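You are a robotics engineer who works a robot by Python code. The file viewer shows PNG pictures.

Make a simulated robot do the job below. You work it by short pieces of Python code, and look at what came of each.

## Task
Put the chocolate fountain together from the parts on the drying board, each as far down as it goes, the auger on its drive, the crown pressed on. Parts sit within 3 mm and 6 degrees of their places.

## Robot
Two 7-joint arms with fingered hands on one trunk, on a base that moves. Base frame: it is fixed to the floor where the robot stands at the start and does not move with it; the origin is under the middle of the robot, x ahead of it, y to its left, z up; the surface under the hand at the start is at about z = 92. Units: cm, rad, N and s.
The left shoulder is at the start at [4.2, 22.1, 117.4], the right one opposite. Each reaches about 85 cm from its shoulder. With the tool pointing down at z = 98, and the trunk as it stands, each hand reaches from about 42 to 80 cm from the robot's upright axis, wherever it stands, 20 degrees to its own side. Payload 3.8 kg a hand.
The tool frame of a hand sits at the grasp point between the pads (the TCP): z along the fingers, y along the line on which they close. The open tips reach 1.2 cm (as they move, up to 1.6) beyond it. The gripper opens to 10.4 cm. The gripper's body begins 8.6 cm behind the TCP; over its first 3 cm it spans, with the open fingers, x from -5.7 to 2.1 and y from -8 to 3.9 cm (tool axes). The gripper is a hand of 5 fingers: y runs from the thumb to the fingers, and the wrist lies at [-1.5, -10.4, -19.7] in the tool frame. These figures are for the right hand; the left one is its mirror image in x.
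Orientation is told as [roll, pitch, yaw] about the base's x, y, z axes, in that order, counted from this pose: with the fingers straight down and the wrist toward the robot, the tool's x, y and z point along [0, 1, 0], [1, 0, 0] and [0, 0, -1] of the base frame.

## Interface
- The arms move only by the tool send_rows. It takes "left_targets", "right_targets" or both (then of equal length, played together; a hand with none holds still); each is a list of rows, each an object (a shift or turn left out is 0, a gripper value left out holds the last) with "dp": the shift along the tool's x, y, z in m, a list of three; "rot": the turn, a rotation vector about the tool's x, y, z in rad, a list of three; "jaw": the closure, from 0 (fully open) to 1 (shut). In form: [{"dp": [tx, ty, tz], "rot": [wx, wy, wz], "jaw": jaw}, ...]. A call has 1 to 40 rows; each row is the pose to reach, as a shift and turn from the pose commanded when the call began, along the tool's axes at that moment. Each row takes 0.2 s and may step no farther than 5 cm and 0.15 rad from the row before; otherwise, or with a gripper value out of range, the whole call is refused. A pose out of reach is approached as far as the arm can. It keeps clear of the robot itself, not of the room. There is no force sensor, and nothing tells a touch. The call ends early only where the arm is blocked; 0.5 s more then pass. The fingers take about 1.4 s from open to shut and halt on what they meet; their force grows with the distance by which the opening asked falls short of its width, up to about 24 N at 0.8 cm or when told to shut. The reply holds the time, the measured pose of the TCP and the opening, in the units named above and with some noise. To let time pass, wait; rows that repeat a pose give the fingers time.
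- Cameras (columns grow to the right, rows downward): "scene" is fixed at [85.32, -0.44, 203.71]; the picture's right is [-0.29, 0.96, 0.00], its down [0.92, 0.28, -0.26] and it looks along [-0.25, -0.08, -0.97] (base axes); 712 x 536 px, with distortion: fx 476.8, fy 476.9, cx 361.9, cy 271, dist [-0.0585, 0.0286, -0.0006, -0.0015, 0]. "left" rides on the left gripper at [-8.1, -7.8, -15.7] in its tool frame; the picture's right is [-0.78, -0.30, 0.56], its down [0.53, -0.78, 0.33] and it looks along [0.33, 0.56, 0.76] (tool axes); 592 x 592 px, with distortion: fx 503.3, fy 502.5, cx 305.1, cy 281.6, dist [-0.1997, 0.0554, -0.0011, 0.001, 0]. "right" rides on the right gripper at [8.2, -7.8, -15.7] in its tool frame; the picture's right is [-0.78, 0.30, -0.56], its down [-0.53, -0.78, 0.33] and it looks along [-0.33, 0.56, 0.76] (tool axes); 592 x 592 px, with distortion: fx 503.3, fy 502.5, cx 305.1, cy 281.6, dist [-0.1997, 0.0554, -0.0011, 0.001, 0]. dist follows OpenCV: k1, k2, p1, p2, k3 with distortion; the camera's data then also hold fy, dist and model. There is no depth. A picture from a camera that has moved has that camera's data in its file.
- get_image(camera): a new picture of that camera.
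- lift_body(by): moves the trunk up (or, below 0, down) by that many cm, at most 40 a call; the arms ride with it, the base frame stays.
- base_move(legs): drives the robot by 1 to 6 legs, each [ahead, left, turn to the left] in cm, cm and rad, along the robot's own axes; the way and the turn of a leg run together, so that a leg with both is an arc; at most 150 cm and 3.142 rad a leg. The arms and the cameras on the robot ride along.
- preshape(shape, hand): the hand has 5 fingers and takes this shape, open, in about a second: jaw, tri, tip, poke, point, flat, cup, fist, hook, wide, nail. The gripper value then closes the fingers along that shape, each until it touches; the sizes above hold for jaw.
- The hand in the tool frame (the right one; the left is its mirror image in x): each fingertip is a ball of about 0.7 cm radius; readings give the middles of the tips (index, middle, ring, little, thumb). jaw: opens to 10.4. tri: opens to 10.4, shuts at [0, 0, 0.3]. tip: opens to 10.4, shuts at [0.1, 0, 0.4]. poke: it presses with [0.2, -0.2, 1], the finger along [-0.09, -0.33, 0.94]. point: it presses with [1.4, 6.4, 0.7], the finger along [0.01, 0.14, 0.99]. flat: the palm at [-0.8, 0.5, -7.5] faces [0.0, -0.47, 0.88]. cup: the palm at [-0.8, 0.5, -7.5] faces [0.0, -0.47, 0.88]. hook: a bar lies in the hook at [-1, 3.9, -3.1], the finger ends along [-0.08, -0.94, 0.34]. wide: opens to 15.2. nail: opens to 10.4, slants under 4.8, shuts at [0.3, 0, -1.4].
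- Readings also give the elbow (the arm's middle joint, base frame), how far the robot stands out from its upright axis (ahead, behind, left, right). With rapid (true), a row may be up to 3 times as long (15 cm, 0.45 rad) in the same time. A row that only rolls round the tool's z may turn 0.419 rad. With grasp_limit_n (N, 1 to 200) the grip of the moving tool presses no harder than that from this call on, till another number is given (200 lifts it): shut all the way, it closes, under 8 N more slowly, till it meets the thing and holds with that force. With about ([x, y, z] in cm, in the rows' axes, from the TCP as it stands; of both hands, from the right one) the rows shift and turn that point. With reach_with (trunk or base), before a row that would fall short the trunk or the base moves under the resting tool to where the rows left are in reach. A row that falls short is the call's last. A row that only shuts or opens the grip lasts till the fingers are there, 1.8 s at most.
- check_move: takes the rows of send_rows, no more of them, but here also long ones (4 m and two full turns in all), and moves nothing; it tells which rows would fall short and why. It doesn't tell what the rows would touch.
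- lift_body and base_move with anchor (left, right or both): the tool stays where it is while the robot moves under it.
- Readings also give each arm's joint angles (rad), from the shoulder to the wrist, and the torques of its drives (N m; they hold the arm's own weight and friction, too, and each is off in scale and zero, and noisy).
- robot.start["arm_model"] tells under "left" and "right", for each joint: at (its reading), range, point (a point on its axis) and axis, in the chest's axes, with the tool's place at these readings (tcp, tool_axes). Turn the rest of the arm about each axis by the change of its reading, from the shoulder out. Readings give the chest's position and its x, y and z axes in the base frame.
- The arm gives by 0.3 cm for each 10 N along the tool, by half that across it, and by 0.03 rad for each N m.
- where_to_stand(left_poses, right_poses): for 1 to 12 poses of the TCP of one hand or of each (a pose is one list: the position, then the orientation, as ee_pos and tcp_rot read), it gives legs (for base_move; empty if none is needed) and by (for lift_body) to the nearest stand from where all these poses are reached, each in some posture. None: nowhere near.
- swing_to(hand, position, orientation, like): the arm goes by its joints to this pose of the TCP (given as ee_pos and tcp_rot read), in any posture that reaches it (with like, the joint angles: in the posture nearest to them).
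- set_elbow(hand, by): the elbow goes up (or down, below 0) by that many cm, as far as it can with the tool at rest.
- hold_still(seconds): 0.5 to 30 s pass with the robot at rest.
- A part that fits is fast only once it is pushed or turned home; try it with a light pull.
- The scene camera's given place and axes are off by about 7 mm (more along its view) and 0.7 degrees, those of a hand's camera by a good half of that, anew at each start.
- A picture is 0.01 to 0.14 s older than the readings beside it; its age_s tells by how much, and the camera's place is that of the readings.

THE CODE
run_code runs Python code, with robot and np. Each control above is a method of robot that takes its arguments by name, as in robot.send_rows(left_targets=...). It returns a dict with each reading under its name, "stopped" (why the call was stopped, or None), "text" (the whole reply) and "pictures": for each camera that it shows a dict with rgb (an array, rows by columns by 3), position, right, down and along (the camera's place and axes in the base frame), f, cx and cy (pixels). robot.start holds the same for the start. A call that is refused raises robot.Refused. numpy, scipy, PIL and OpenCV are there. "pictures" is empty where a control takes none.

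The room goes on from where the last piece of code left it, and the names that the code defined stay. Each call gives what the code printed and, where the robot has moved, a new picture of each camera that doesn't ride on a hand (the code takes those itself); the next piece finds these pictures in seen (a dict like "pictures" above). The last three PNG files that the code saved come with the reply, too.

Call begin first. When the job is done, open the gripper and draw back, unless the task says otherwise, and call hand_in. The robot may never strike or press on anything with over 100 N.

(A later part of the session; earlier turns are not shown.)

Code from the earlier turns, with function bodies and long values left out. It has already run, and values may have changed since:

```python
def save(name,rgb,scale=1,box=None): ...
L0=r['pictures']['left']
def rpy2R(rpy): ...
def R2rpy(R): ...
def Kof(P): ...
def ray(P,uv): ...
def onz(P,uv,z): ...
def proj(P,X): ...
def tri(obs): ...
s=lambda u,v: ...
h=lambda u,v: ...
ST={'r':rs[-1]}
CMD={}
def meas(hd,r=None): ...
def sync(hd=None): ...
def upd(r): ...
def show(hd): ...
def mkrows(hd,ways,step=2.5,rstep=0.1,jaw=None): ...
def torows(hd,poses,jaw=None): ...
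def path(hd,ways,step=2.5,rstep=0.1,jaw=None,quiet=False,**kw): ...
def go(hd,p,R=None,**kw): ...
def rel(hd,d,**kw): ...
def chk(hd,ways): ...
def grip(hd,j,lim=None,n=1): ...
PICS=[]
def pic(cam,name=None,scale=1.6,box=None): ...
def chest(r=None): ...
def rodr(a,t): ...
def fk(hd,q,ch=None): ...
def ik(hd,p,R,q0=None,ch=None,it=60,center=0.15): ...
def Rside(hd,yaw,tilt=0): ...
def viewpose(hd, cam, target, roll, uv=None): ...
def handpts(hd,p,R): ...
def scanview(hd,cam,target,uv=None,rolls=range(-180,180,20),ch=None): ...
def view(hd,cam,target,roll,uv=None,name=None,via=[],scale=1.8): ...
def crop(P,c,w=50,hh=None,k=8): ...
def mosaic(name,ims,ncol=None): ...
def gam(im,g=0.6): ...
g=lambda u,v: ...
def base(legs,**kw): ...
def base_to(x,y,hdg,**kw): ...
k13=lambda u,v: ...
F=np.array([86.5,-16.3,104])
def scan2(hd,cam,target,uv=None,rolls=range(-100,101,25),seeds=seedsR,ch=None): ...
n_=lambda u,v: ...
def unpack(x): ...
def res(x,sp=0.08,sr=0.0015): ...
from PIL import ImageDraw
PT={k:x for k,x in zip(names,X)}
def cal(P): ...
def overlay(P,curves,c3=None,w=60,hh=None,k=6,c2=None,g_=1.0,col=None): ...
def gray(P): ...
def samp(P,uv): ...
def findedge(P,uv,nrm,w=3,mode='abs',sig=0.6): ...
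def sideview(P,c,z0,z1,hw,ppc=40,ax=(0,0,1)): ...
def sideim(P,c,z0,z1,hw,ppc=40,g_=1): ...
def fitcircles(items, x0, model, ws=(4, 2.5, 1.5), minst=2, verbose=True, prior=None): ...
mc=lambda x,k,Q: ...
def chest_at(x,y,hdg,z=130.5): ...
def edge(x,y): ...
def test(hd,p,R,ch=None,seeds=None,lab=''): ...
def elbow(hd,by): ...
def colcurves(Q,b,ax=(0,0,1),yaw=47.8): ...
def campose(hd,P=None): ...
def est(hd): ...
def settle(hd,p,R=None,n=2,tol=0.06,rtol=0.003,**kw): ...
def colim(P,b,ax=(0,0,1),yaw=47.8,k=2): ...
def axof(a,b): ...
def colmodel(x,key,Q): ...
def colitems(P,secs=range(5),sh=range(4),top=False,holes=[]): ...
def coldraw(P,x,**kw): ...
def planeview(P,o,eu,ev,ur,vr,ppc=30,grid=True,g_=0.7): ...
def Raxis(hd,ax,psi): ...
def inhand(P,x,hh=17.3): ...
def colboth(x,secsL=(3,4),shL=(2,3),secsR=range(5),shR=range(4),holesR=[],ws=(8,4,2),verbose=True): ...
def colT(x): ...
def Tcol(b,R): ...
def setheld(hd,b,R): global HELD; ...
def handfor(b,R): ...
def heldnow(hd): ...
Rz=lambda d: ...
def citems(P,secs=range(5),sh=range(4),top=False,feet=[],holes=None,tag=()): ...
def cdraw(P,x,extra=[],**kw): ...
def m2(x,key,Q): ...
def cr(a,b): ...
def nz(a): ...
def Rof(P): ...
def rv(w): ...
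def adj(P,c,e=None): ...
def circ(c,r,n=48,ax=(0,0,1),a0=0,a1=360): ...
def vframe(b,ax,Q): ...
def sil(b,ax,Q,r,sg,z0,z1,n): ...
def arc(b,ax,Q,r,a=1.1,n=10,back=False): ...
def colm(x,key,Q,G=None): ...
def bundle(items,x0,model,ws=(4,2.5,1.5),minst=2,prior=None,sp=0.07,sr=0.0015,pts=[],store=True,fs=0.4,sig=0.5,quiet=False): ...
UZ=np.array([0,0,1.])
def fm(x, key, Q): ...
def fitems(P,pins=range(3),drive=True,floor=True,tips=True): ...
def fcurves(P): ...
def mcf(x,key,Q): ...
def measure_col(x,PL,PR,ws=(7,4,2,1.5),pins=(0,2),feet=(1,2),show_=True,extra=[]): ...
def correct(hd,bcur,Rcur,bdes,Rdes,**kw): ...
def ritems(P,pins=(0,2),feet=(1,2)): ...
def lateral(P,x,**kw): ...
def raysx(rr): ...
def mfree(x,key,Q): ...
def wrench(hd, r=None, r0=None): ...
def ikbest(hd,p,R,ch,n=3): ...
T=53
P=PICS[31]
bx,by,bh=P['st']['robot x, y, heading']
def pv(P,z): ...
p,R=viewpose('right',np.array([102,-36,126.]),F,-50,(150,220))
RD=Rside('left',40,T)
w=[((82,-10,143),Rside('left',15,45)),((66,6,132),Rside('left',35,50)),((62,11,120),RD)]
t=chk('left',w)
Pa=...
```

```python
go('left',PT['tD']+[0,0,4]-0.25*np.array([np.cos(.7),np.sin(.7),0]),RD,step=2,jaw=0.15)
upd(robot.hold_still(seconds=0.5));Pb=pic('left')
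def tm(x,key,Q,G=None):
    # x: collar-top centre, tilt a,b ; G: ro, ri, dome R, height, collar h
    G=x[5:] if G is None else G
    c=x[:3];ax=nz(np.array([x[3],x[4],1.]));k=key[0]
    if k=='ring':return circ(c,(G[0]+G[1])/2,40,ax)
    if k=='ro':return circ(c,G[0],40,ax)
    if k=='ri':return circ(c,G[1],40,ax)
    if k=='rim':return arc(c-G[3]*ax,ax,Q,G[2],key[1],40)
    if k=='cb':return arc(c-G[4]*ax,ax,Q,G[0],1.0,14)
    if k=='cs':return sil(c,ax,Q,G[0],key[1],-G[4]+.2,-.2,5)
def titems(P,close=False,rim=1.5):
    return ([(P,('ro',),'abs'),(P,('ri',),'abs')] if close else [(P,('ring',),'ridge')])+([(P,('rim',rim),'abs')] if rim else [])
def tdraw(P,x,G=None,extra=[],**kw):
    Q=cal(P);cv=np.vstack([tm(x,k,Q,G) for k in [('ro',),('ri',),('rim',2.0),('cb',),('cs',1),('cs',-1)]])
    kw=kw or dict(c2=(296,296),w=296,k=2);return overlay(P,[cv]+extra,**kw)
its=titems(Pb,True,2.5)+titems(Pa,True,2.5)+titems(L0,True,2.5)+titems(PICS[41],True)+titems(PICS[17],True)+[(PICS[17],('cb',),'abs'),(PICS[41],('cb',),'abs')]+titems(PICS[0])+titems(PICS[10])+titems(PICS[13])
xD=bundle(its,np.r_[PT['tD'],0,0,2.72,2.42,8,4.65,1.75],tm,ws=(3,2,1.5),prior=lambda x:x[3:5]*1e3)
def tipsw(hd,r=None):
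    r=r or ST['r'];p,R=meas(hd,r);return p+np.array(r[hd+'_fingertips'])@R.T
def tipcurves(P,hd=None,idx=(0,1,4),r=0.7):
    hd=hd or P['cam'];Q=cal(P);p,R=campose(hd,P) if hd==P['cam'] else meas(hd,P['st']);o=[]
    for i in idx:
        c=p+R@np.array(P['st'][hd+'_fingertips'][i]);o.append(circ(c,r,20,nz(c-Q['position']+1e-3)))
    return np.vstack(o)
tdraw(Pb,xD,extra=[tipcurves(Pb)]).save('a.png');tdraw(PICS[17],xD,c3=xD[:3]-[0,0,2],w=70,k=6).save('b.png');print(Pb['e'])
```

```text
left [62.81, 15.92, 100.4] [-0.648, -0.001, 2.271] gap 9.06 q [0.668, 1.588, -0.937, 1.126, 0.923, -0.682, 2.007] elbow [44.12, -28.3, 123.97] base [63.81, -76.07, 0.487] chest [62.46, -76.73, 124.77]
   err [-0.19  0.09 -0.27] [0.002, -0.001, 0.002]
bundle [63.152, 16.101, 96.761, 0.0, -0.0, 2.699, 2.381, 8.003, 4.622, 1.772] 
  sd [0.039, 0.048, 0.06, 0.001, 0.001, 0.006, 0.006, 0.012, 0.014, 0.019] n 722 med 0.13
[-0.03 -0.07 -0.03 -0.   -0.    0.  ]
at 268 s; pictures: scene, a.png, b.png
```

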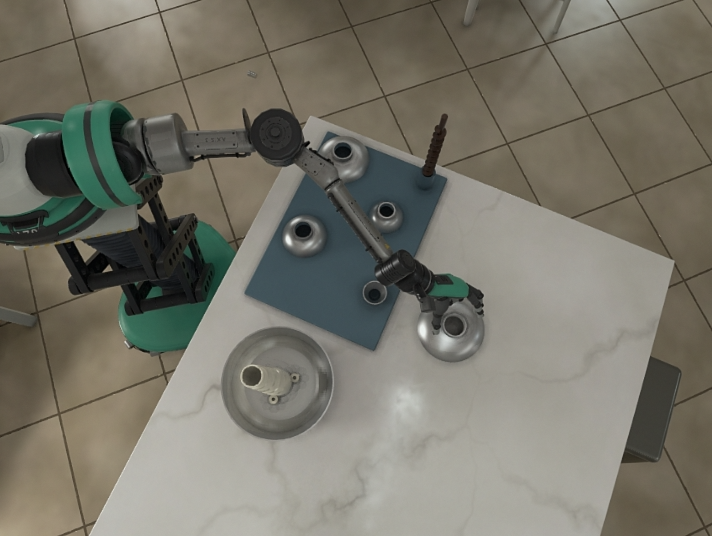

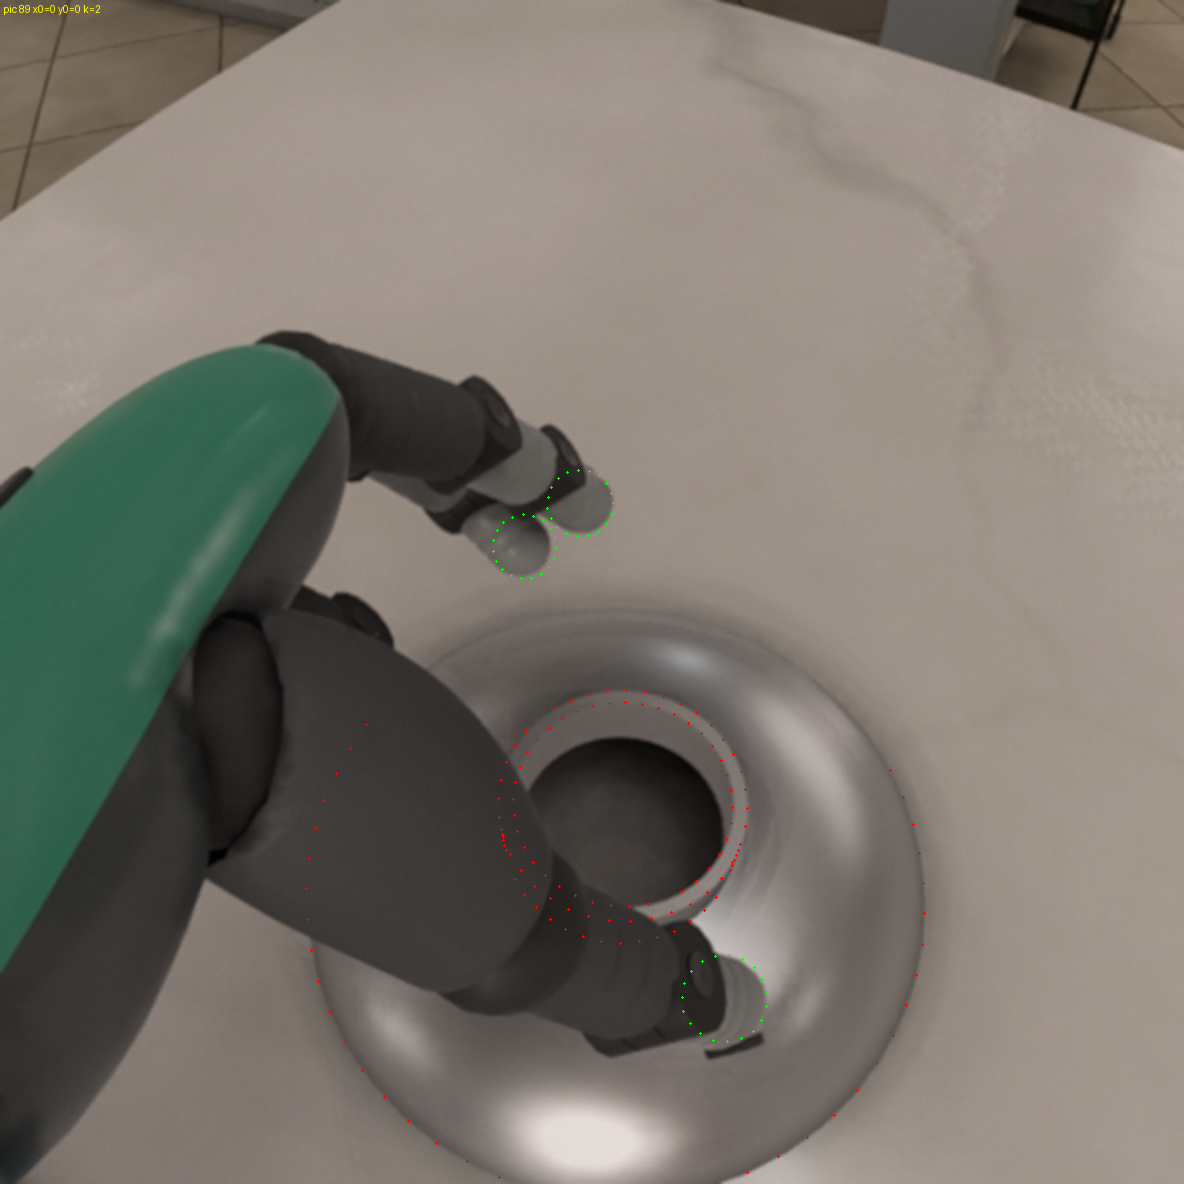

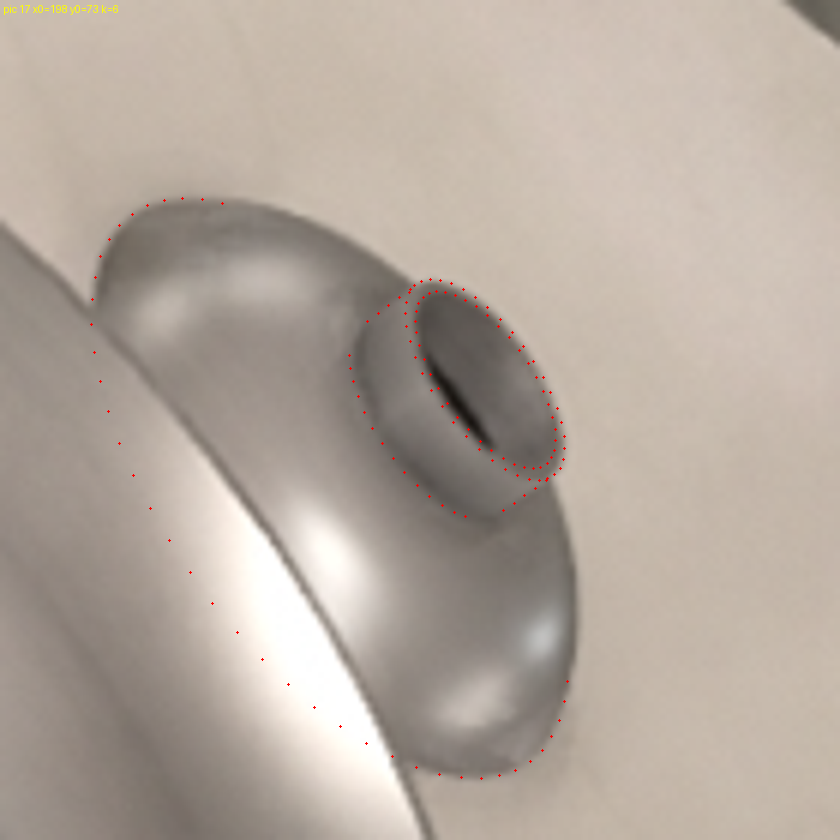

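```python
GD=xD[5:].copy()
def toolpose(P):
    p,R=campose(P['cam'],P);e=P.get('e',np.zeros(6));c=np.array(P['position']);D=rv(e[3:]);return c+e[:3]+D@(p-c),D@R
def fit_tier(P,x,G,level=True,ws=(6,3,2,1.5),rim=2.5,sp=0.07,fixed=False,quiet=True,extra=[],model=None):
    x=np.array(x[:5],float);x0=x.copy()
    m=model or (lambda x,k,Q:tm(x,k,Q,G))
    if fixed: pr=lambda x:(x-x0)*1e3
    else: pr=(lambda x:x[3:5]*1e3) if level else (lambda x:(x[3:5]-x0[3:5])*10)
    return bundle(titems(P,True,rim)+extra,x,m,ws=ws,prior=pr,sp=sp if fixed else 0.002,sr=0.0015 if fixed else 1e-4,quiet=quiet)
def hdir(R): return nz(R[:,2]*[1,1,0])
def grasp_target(c,R,dz=-0.36): return np.array(c[:3])-0.2*hdir(R)+0.05*R[:,1]+[0,0,dz]
def servo_grasp(hd,x,G,R,dz,n=2,jaw=None,step=1.0):
    for i in range(n):
        P=pic(hd);fit_tier(P,x,G,fixed=True,sp=0.15);p,Rt=toolpose(P);e=grasp_target(x,R,dz)-p
        print('servo err',e,'e',P['e'][:3])
        if np.linalg.norm(e)<0.06:break
        go(hd,CMD[hd][0]+e,R@Rt.T@CMD[hd][1],step=step,quiet=True,jaw=jaw)
    P=pic(hd);fit_tier(P,x,G,fixed=True,sp=0.15);p,Rt=toolpose(P);print('final err',grasp_target(x,R,dz)-p);return P
P=servo_grasp('left',xD,GD,RD,1.5,n=1,jaw=0.25)
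P=servo_grasp('left',xD,GD,RD,-0.36,n=2,step=0.6)
grip('left',0.42,lim=5)
P=pic('left');tdraw(P,xD,extra=[tipcurves(P)],c2=(310,380),w=170,k=3).save('a.png');show('left')
```

```text
servo err [ 0.05  0.17 -2.22] e [-0.04 -0.08 -0.03]
final err [-0.01 -0.12 -0.02]
servo err [-0.01 -0.12 -1.87] e [ 0.03 -0.07 -0.1 ]
servo err [ 0.1   0.03 -0.01] e [ 0.06 -0.1  -0.05]
final err [-0.08  0.1   0.01]
gap 5.94 tips [[-0.72, 3.75, 0.38], [0.82, 3.7, 0.4], [2.43, -0.74, -5.65], [3.65, -0.83, -6.3], [0.03, -3.89, 0.27]]
left [63.05, 16.0, 96.41] [-0.649, -0.003, 2.27] gap 5.94 q [0.635, 1.513, -0.956, 1.054, 0.862, -0.623, 2.065] elbow [45.24, -28.15, 121.97] base [63.81, -76.07, 0.487] chest [62.5, -76.75, 124.7]
at 272 s; pictures: scene, a.png
```

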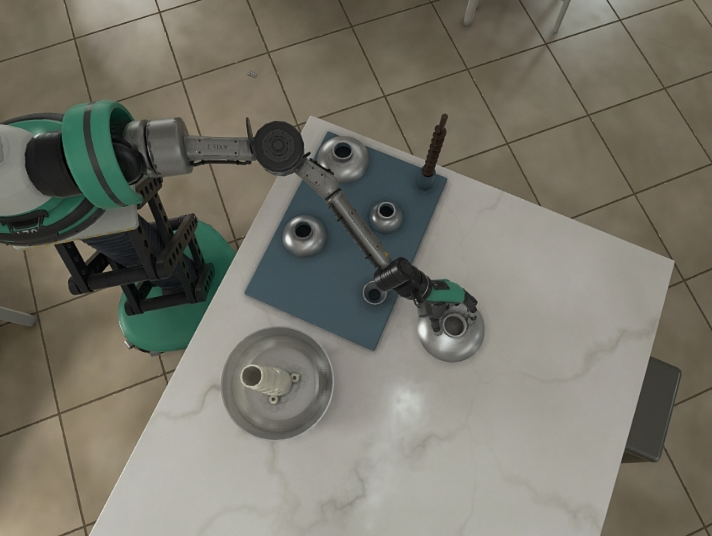

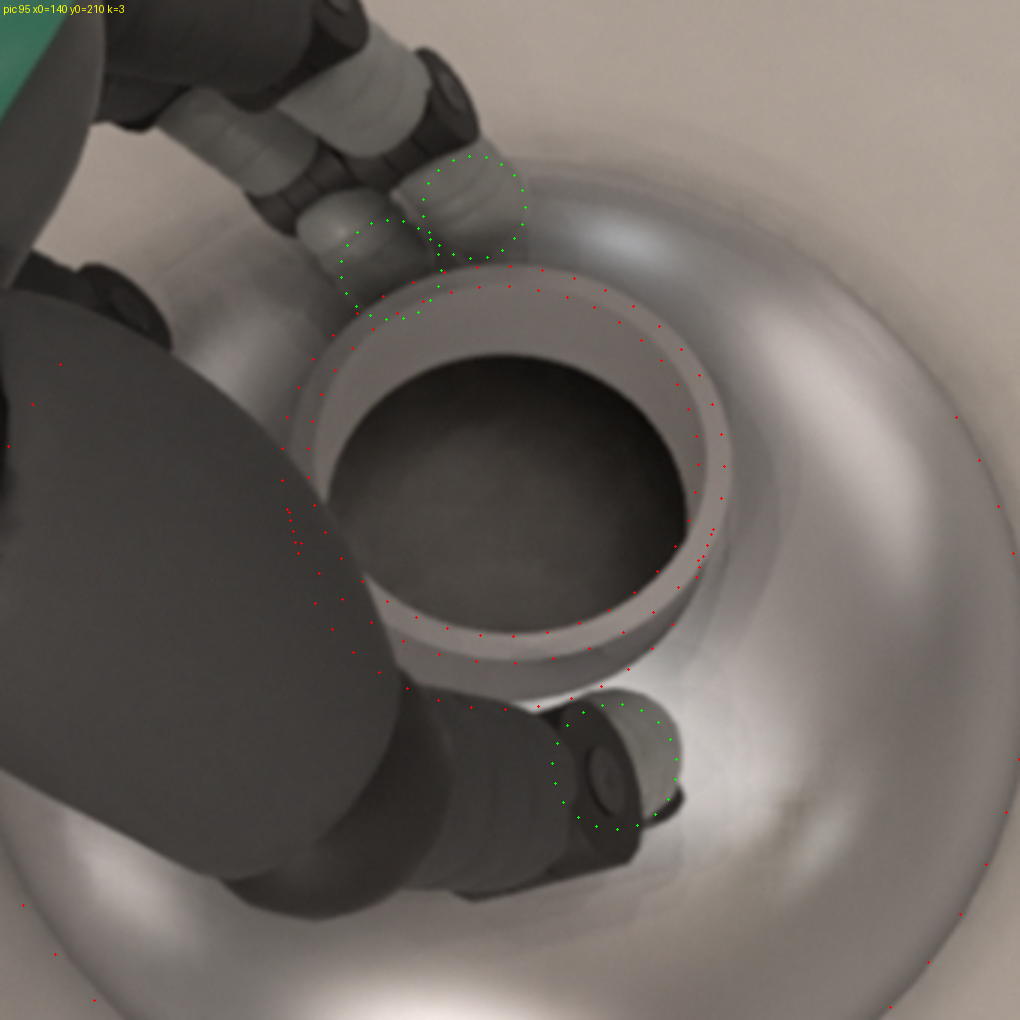

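```python
def tier_inhand(hd,G,guess,ws=(6,3,2,1.5),P=None,pr=True):
    # guess: (c,ax) in tool frame
    P=P or pic(hd);p,R=campose(hd,P);c=p+R@guess[0];ax=R@guess[1]
    x=fit_tier(P,np.r_[c,ax[:2]/ax[2]],G,level=False,ws=ws)
    c=R.T@(x[:3]-p);a=R.T@axof(x[3],x[4])
    if pr:print('t',ST['r']['t'],'inhand',c,np.round(a,3).tolist(),'world',x[:3],'tilt',np.degrees(x[3:5]),'gap',ST['r'][hd+'_finger_gap'])
    return (c,a),x,P
p,R=campose('left');ih=(R.T@(xD[:3]-p),R.T@UZ)
ih,x,P=tier_inhand('left',GD,ih)
grip('left',1.0,lim=7,n=2)
ih,x,P=tier_inhand('left',GD,ih)
rel('left',(0,0,0.8),step=0.3,quiet=True)
ims=[]
for i in range(5):
    ih,x,P=tier_inhand('left',GD,ih)
    if i in(0,4):ims.append(tdraw(P,x,GD,extra=[tipcurves(P)],c2=(330,380),w=170,k=2))
    if i<4:upd(robot.hold_still(seconds=7))
mosaic('a.png',ims);print(ST['r']['left_fingertips'],ST['r']['left_joint torques'])
```

```text
t 272.2 inhand [-0.29  0.08 -0.12] [-0.603, 0.001, -0.798] world [63.22 16.18 96.76] tilt [-0.01 -0.11] gap 5.94
gap 5.09 tips [[-0.89, 3.09, 0.43], [0.79, 3.11, 0.39], [2.43, -0.74, -5.65], [3.56, -0.83, -6.14], [0.05, -3.66, 0.29]]
t 273.3 inhand [-0.37  0.02 -0.19] [-0.609, 0.037, -0.793] world [63.15 16.14 97.1 ] tilt [-0.88  1.61] gap 5.09
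t 274.4 inhand [-0.2  -0.09  0.08] [-0.639, 0.026, -0.769] world [63.35 15.82 97.23] tilt [1.03 2.92] gap 4.53
t 281.4 inhand [-0.17 -0.1   0.11] [-0.636, 0.033, -0.771] world [63.35 15.85 97.2 ] tilt [0.62 3.09] gap 4.46
t 288.4 inhand [-0.16 -0.1   0.12] [-0.635, 0.034, -0.772] world [63.35 15.85 97.19] tilt [0.56 3.09] gap 4.46
t 295.4 inhand [-0.16 -0.1   0.11] [-0.635, 0.033, -0.772] world [63.35 15.84 97.2 ] tilt [0.59 3.02] gap 4.46
t 302.4 inhand [-0.17 -0.1   0.11] [-0.636, 0.033, -0.771] world [63.35 15.85 97.21] tilt [0.61 3.08] gap 4.46
[[-0.91, 2.59, 0.37], [0.77, 2.95, 0.42], [2.44, -0.56, -6.48], [3.8, -0.6, -7.02], [-0.03, -3.42, 0.21]] [6.7, 14.37, 6.84, -1.88, -0.49, 0.64, -0.05]
at 302 s; pictures: scene, a.png
```

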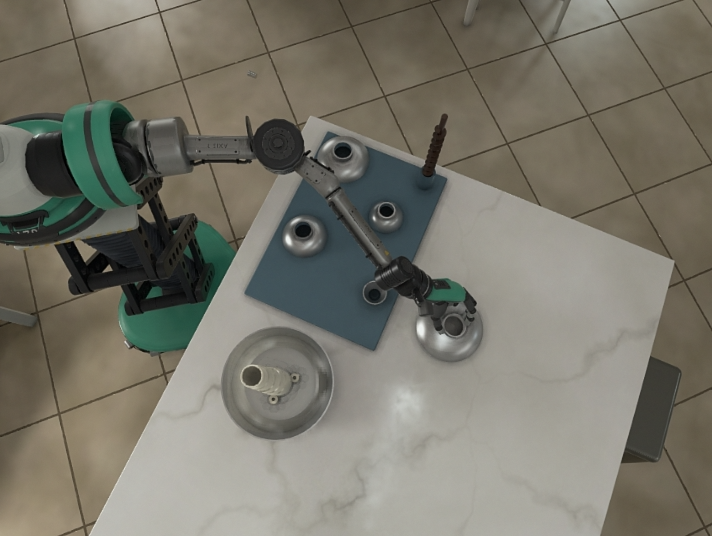

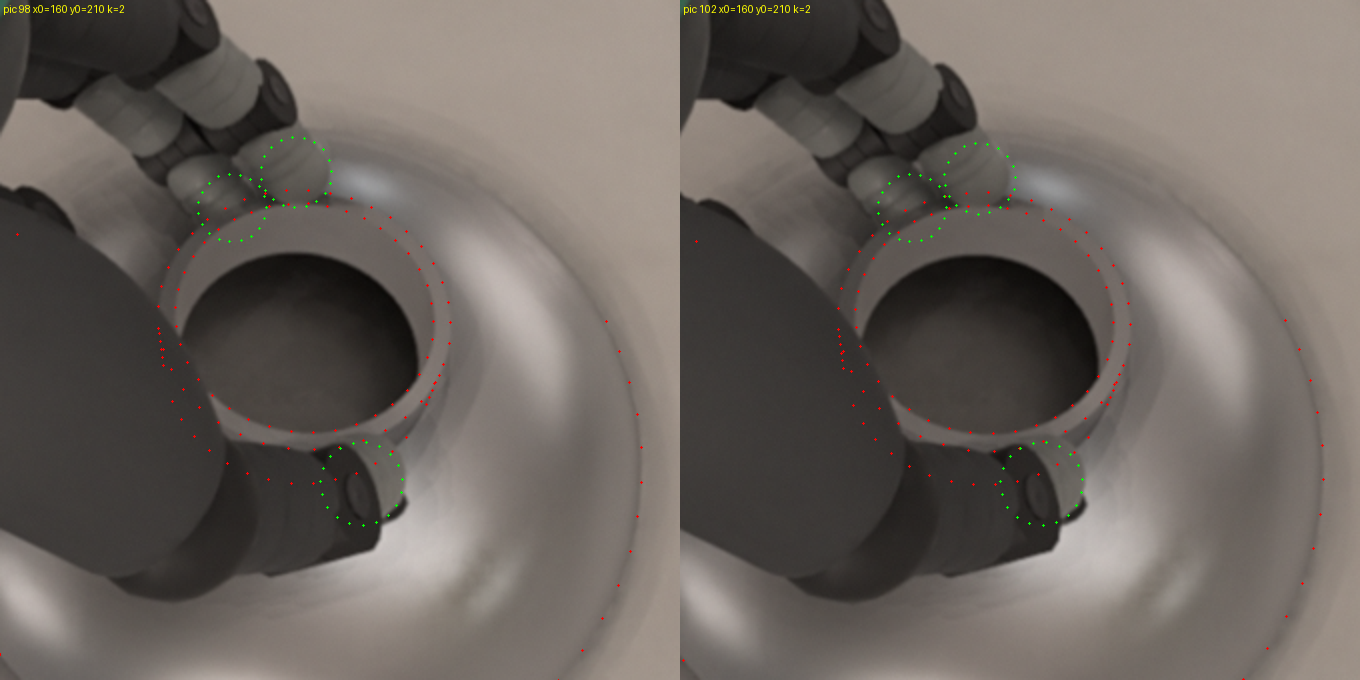

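```python
_tm=tm
def tm(x,key,Q,G=None):
    G=x[5:] if G is None else G
    c=x[:3];ax=nz(np.array([x[3],x[4],1.]));k=key[0]
    if k=='bb':return arc(c-G[5]*ax,ax,Q,G[1],1.2,24,back=True)
    if k=='rif':return arc(c,ax,Q,G[1],1.2,24)
    if k=='rob':return arc(c,ax,Q,G[0],1.9,30,back=True)
    return _tm(x,key,Q,G)
def titems(P,close=False,rim=1.5):
    return ([(P,('ro',),'abs'),(P,('rif',),'abs'),(P,('bb',),'abs')] if close else [(P,('ring',),'ridge')])+([(P,('rim',rim),'abs')] if rim else [])
def tdraw(P,x,G=None,extra=[],**kw):
    Q=cal(P);cv=np.vstack([tm(x,k,Q,G) for k in [('ro',),('ri',),('rim',2.6),('cb',),('cs',1),('cs',-1),('bb',)]])
    kw=kw or dict(c2=(296,296),w=296,k=2);return overlay(P,[cv]+extra,**kw)
its=sum([titems(PICS[i],True,2.5) for i in (88,89,93,94)],[])+titems(L0,True,2.5)+[(PICS[17],k,'abs') for k in [('ro',),('cb',),('rim',1.5)]]+[(PICS[41],k,'abs') for k in [('ro',),('cb',),('rim',1.5)]]+titems(PICS[0])+titems(PICS[10])+titems(PICS[13])
xD=bundle(its,np.r_[xD,1.8],tm,ws=(4,2,1.5),prior=lambda x:x[3:5]*1e3);GD=xD[5:].copy()
ims=[]
for i in (96,97,98,102):
    P=PICS[i];P.pop('e',None);ih2,x,P=tier_inhand('left',GD,(np.array([-0.25,-0.1,-0.05]),np.array([-0.62,0.02,-0.785])),P=P,ws=(8,5,3,2,1.5))
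    ims.append(tdraw(P,x,GD,extra=[tipcurves(P)],c2=(330,380),w=170,k=2))
mosaic('a.png',ims,2)
```

```text
bundle [63.146, 16.146, 96.771, 0.001, 0.0, 2.699, 2.383, 8.004, 4.579, 1.717, 1.814] 
  sd [0.031, 0.037, 0.047, 0.001, 0.001, 0.005, 0.005, 0.01, 0.013, 0.022, 0.012] n 882 med 0.11
t 302.4 inhand [-0.27  0.09 -0.1 ] [-0.604, 0.002, -0.797] world [63.21 16.19 96.74] tilt [ 0.01 -0.03] gap 4.46
t 302.4 inhand [-0.26 -0.23 -0.01] [-0.606, 0.005, -0.796] world [63.33 15.97 96.9 ] tilt [0.12 0.03] gap 4.46
t 302.4 inhand [-0.17 -0.08  0.11] [-0.639, 0.028, -0.769] world [63.34 15.83 97.19] tilt [0.97 3.05] gap 4.46
t 302.4 inhand [-0.14 -0.09  0.14] [-0.636, 0.035, -0.771] world [63.35 15.85 97.17] tilt [0.58 3.15] gap 4.46
at 302 s; pictures: a.png
```

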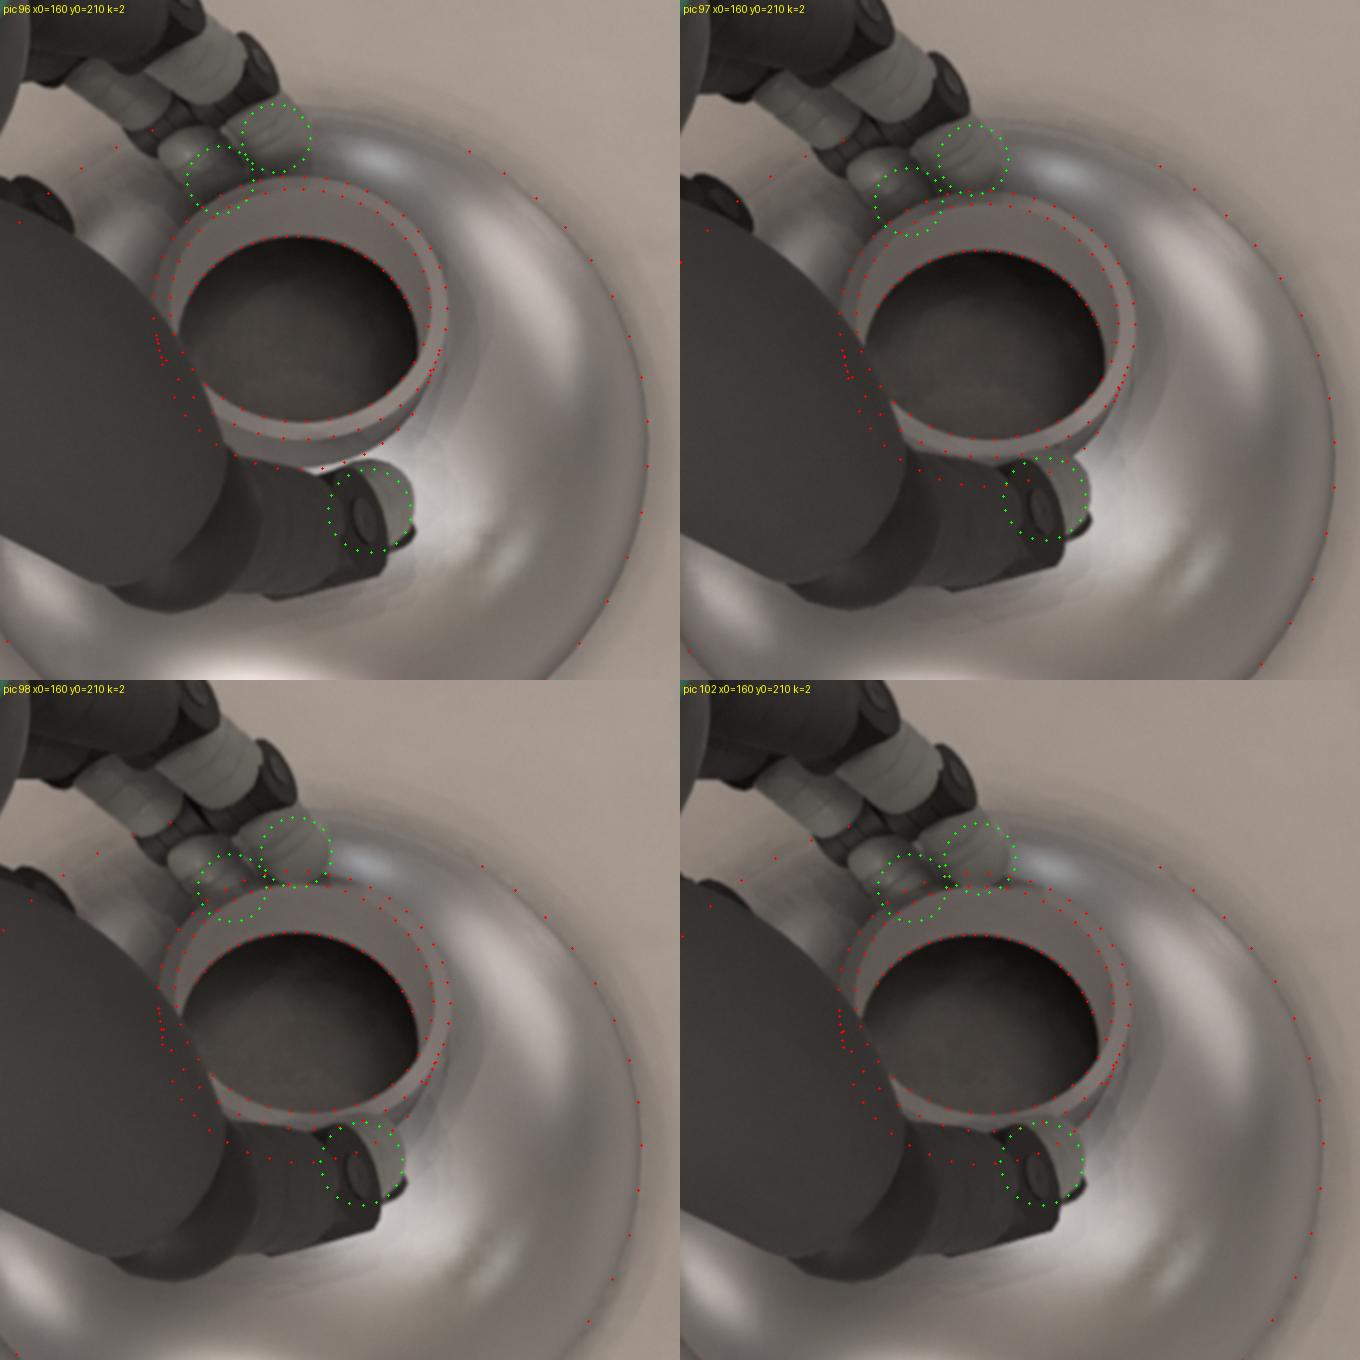

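```python
for i in (94,96,97,98,102):print(i,PICS[i]['st']['left_joint torques'],PICS[i]['st']['left_fingertips'])
rel('left',(0,0,-0.5),step=0.25,quiet=True)
grip('left',0.3)
rel('left',(0,0,1.5),step=0.5,quiet=True)
T=56;RD=Rside('left',40,T)
go('left',CMD['left'][0],RD,quiet=True);upd(robot.hold_still(seconds=0.5))
P=pic('left');x=fit_tier(P,xD,GD,ws=(10,6,3,2,1.5));print(x)
def refind(hd,x,G,z):
    P=pic(hd);x=fit_tier(P,x,G,ws=(10,6,3,2,1.5));o=cal(P)['position'];print('refind',x[:3]);x[2]=z;return x
xD[:5]=refind('left',xD,GD,96.77)
P=servo_grasp('left',xD,GD,RD,-0.62,n=2,step=0.5)
p,R=campose('left');ih=(R.T@(xD[:3]-p),R.T@UZ)
ih,x,P=tier_inhand('left',GD,ih)
grip('left',0.43,lim=10)
ih,x,P=tier_inhand('left',GD,ih)
grip('left',0.565,lim=10);upd(robot.hold_still(seconds=1.5));print(ST['r']['left_fingertips'])
ih,x,P=tier_inhand('left',GD,ih,ws=(8,5,3,2,1.5))
tdraw(P,x,GD,extra=[tipcurves(P)],c2=(330,380),w=170,k=3).save('a.png')
```

```text
94 [5.9, 14.59, 6.21, -1.85, -0.56, 0.63, -0.08] [[-0.8, 4.64, 0.37], [0.91, 4.56, 0.36], [2.53, -0.67, -5.47], [3.63, -0.73, -6.16], [0.01, -4.68, 0.32]]
96 [5.66, 13.66, 5.98, -1.34, -0.37, 0.45, -0.1] [[-0.72, 3.75, 0.38], [0.82, 3.7, 0.4], [2.43, -0.74, -5.65], [3.65, -0.83, -6.3], [0.03, -3.89, 0.27]]
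97 [4.5, 11.55, 5.14, -0.36, 0.03, 0.32, -0.08] [[-0.89, 3.09, 0.43], [0.79, 3.11, 0.39], [2.43, -0.74, -5.65], [3.56, -0.83, -6.14], [0.05, -3.66, 0.29]]
98 [7.26, 14.15, 7.0, -1.9, -0.52, 0.62, -0.09] [[-0.91, 2.72, 0.31], [0.77, 2.95, 0.42], [2.59, -0.73, -6.0], [3.56, -0.77, -6.68], [-0.03, -3.42, 0.21]]
102 [6.7, 14.37, 6.84, -1.88, -0.49, 0.64, -0.05] [[-0.91, 2.59, 0.37], [0.77, 2.95, 0.42], [2.44, -0.56, -6.48], [3.8, -0.6, -7.02], [-0.03, -3.42, 0.21]]
gap 7.47 tips [[-0.92, 4.25, 0.41], [0.83, 4.26, 0.4], [2.54, -0.66, -5.73], [3.64, -0.81, -6.3], [-0.01, -4.55, 0.3]]
[63.41 16.05 96.82  0.   -0.  ]
refind [63.41 16.05 96.82]
servo err [ 0.11 -0.13 -2.11] e [-0.01  0.01 -0.04]
servo err [ 0.    0.01 -0.07] e [0.13 0.14 0.09]
final err [-0.01 -0.02 -0.1 ]
t 309.0 inhand [-0.44 -0.06 -0.33] [-0.561, 0.002, -0.828] world [63.35 16.03 96.82] tilt [0.17 0.04] gap 7.46
gap 5.85 tips [[-0.83, 3.63, 0.43], [0.8, 3.83, 0.35], [2.51, -0.67, -5.55], [3.65, -0.75, -6.27], [0.0, -3.85, 0.28]]
t 310.5 inhand [-0.44 -0.28 -0.25] [-0.561, 0.003, -0.828] world [63.65 15.82 96.83] tilt [0.12 0.03] gap 5.85
gap 5.88 tips [[-0.87, 2.93, 0.38], [0.76, 3.69, 0.42], [2.51, -0.74, -5.5], [3.57, -0.9, -6.24], [0.04, -3.81, 0.41]]
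[[-0.9, 2.57, 0.42], [0.78, 3.07, 0.27], [2.46, -0.57, -6.38], [3.58, -0.6, -6.81], [0.03, -3.61, 0.34]]
t 312.9 inhand [-0.41 -0.39 -0.16] [-0.56, 0.007, -0.828] world [63.59 15.79 96.8 ] tilt [0.11 0.  ] gap 4.7
at 313 s; pictures: scene, a.png
```

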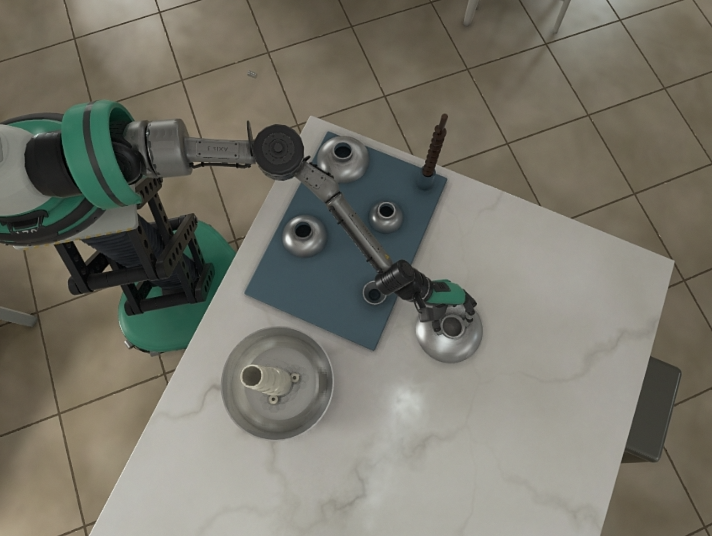

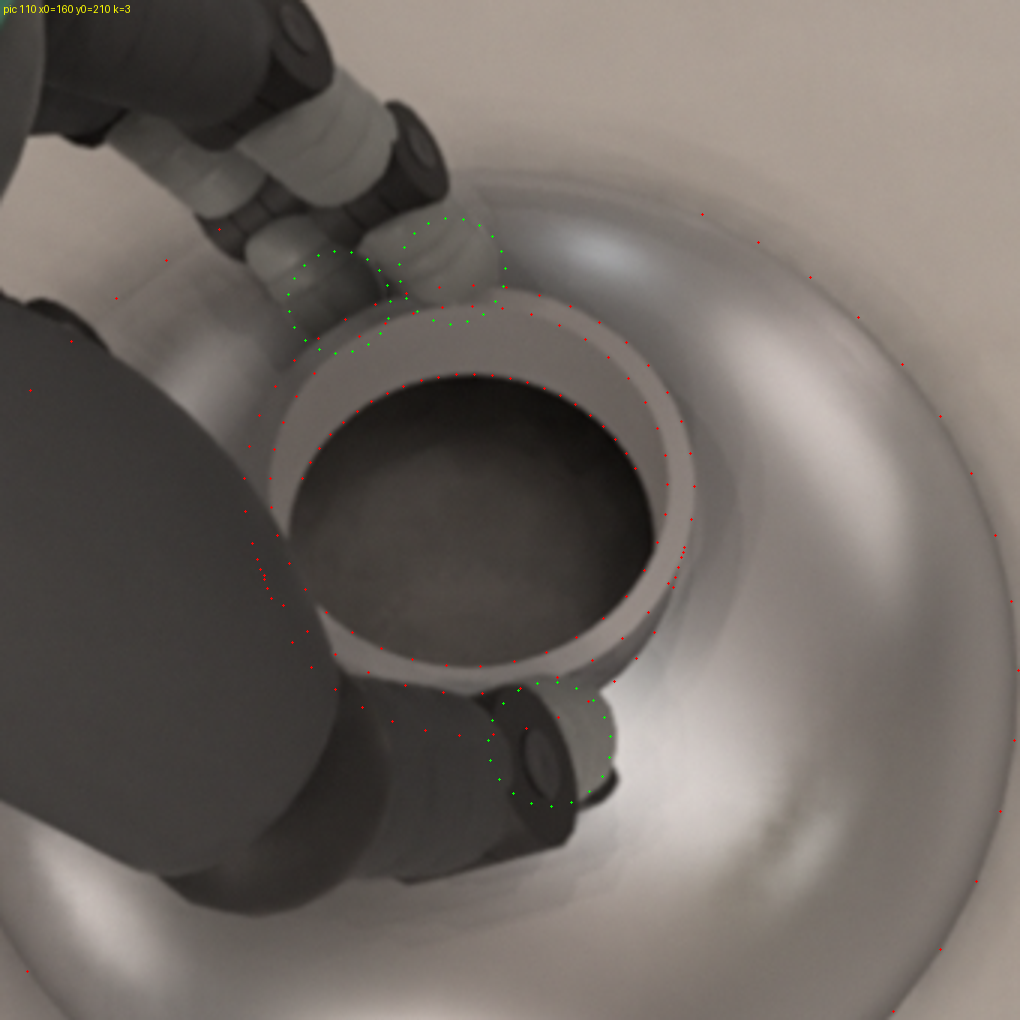

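```python
rel('left',(0,0,1.4),step=0.3,quiet=True)
ih,x,P=tier_inhand('left',GD,ih,ws=(8,5,3,2,1.5));print(ST['r']['left_fingertips'])
upd(robot.hold_still(seconds=3))
ih,x,P=tier_inhand('left',GD,ih)
c0=CMD['left'][0].copy()
path('left',[(c0+[3,0,0],None),(c0+[0,-3,0],None),(c0+[-3,0,0],None),(c0,None)],step=1.5,quiet=True)
ih,x,P=tier_inhand('left',GD,ih)
upd(robot.hold_still(seconds=10))
ih,x,P=tier_inhand('left',GD,ih);print(ST['r']['left_fingertips'],ST['r']['left_joint torques'])
tdraw(P,x,GD,extra=[tipcurves(P)],c2=(330,380),w=170,k=3).save('a.png')
```

```text
t 314.4 inhand [-0.29 -0.36 -0.14] [-0.521, 0.025, -0.853] world [63.6  15.89 97.66] tilt [-2.95 -0.37] gap 4.78
[[-0.9, 2.57, 0.42], [0.84, 2.9, 0.44], [2.52, -0.57, -6.33], [3.7, -0.66, -6.96], [-0.02, -3.69, 0.35]]
t 317.4 inhand [-0.21 -0.41 -0.14] [-0.505, 0.025, -0.863] world [63.58 15.81 97.57] tilt [-3.78 -1.06] gap 4.68
t 319.8 inhand [-0.19 -0.4  -0.13] [-0.503, 0.024, -0.864] world [63.53 15.69 97.8 ] tilt [-3.86 -1.19] gap 4.68
t 329.8 inhand [-0.14 -0.41 -0.14] [-0.493, 0.023, -0.87] world [63.46 15.63 97.77] tilt [-4.38 -1.65] gap 4.69
[[-0.82, 2.63, 0.43], [0.91, 2.71, 0.28], [2.52, -0.51, -6.31], [3.61, -0.62, -6.75], [-0.02, -3.69, 0.35]] [7.15, 14.7, 6.93, -1.65, -0.56, 0.71, -0.04]
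at 330 s; pictures: scene, a.png
```

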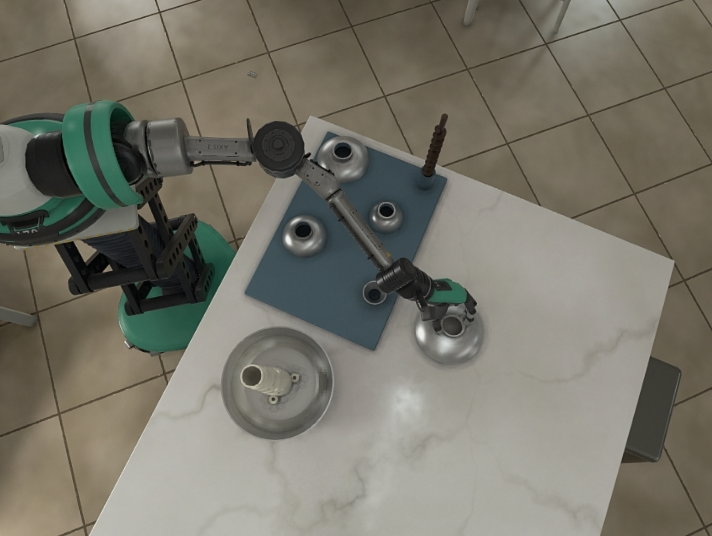

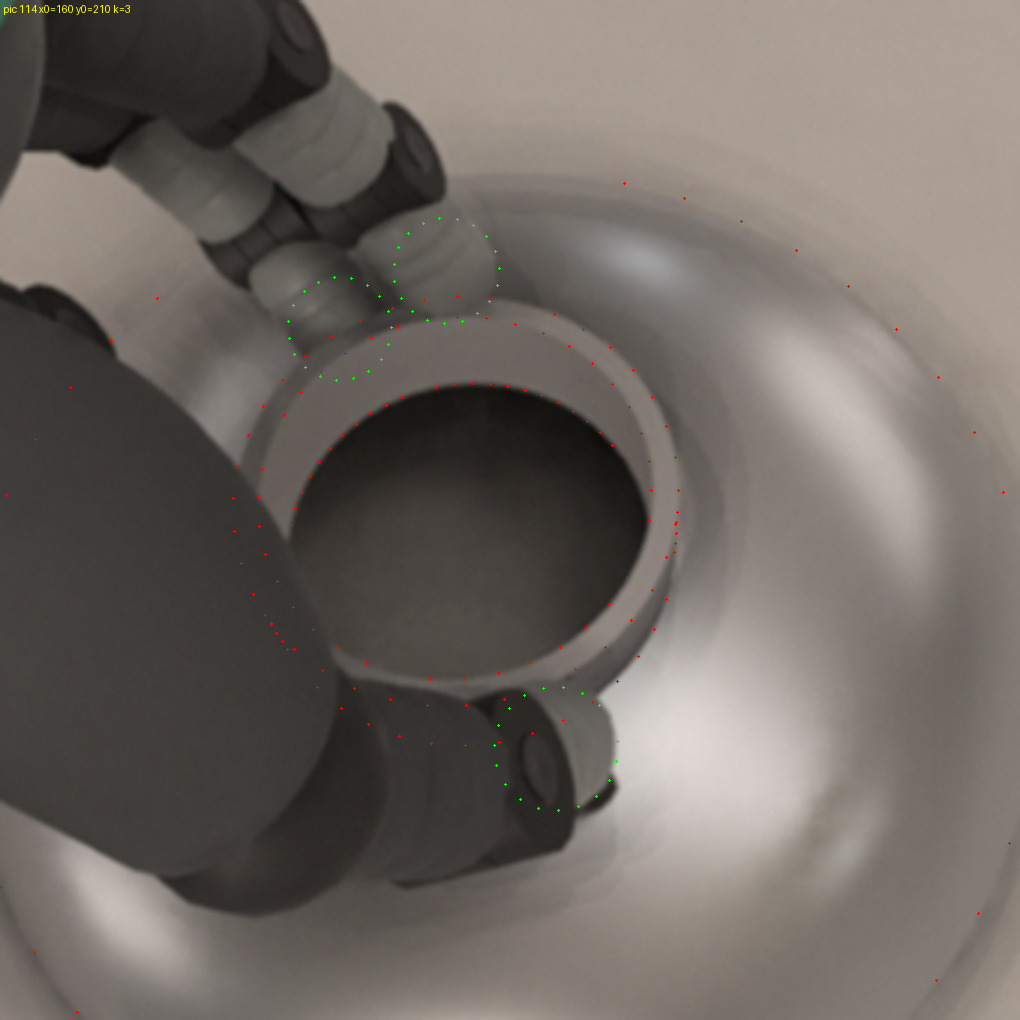

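```python
rel('left',(0,0,-1.05),step=0.3,quiet=True)
grip('left',0.3)
rel('left',(0,0,6),step=1,quiet=True)
upd(robot.preshape(shape='tip',hand='left'))
w=[((64,8,122),Rside('left',40,30)),((70,6,132),Rside('left',40,0))];print(chk('left',w));path('left',w)
ims=[]
for j in (0.3,0.5,0.62):
    grip('left',j,lim=10,n=2);Ps=pic('scene');p,R=meas('left')
    ims.append(planeview(Ps,p+0.9*R[:,0],R[:,1],R[:,2],(-8,8),(-12,3)))
    if j==0.5:Pt=pic('left','b.png',1.6)
mosaic('a.png',ims)
def onplane(P,uv,xt):
    p,R=campose(P['cam'],P);o,d=ray(cal(P),uv);o=R.T@(o-p);d=R.T@d;return o+d*(xt-o[0])/d[0]
print('mid DIP',onplane(PICS[21],(345,362),-0.2),'ring',onplane(PICS[20],(407,332),-1.7))
```

```text
gap 7.23 tips [[-0.94, 4.32, 0.44], [0.95, 4.44, 0.41], [2.56, -0.73, -5.68], [3.67, -0.81, -6.22], [-0.02, -4.49, 0.31]]
every row is in reach
left fingertips at the last pose, as now bent (base frame): [[66.3, 10.8, 131.8], [66.8, 2.9, 130.9], [66.1, 2.0, 129.3], [65.7, 1.5, 128.1], [73.9, 1.7, 131.8]]
left [69.9, 6.06, 131.82] [-1.568, 0.0, 2.268] gap 9.9 q [1.45, 1.958, -1.267, 1.876, 0.22, -0.794, 2.978] elbow [35.17, -34.15, 126.19] base [63.81, -76.07, 0.487] chest [62.51, -76.58, 124.27]
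   err [-0.1   0.06 -0.18] [-0.002, 0.002, -0.001]
gap 7.52 tips [[-0.06, 4.26, 0.43], [0.94, -0.4, -4.74], [2.51, -0.68, -5.46], [3.59, -0.82, -6.2], [0.02, -4.36, 0.28]]
gap 5.19 tips [[0.03, 3.16, 0.42], [0.94, -0.4, -4.74], [2.51, -0.68, -5.46], [3.59, -0.82, -6.2], [-0.05, -3.38, 0.3]]
pic 117 left b.png
gap 3.63 tips [[0.01, 2.71, 0.4], [0.94, -0.4, -4.74], [2.51, -0.68, -5.46], [3.59, -0.82, -6.2], [0.02, -2.74, 0.38]]
mid DIP [-0.2   0.17 -3.24] ring [-1.7   1.97 -4.22]
at 344 s; pictures: scene, b.png, a.png
```

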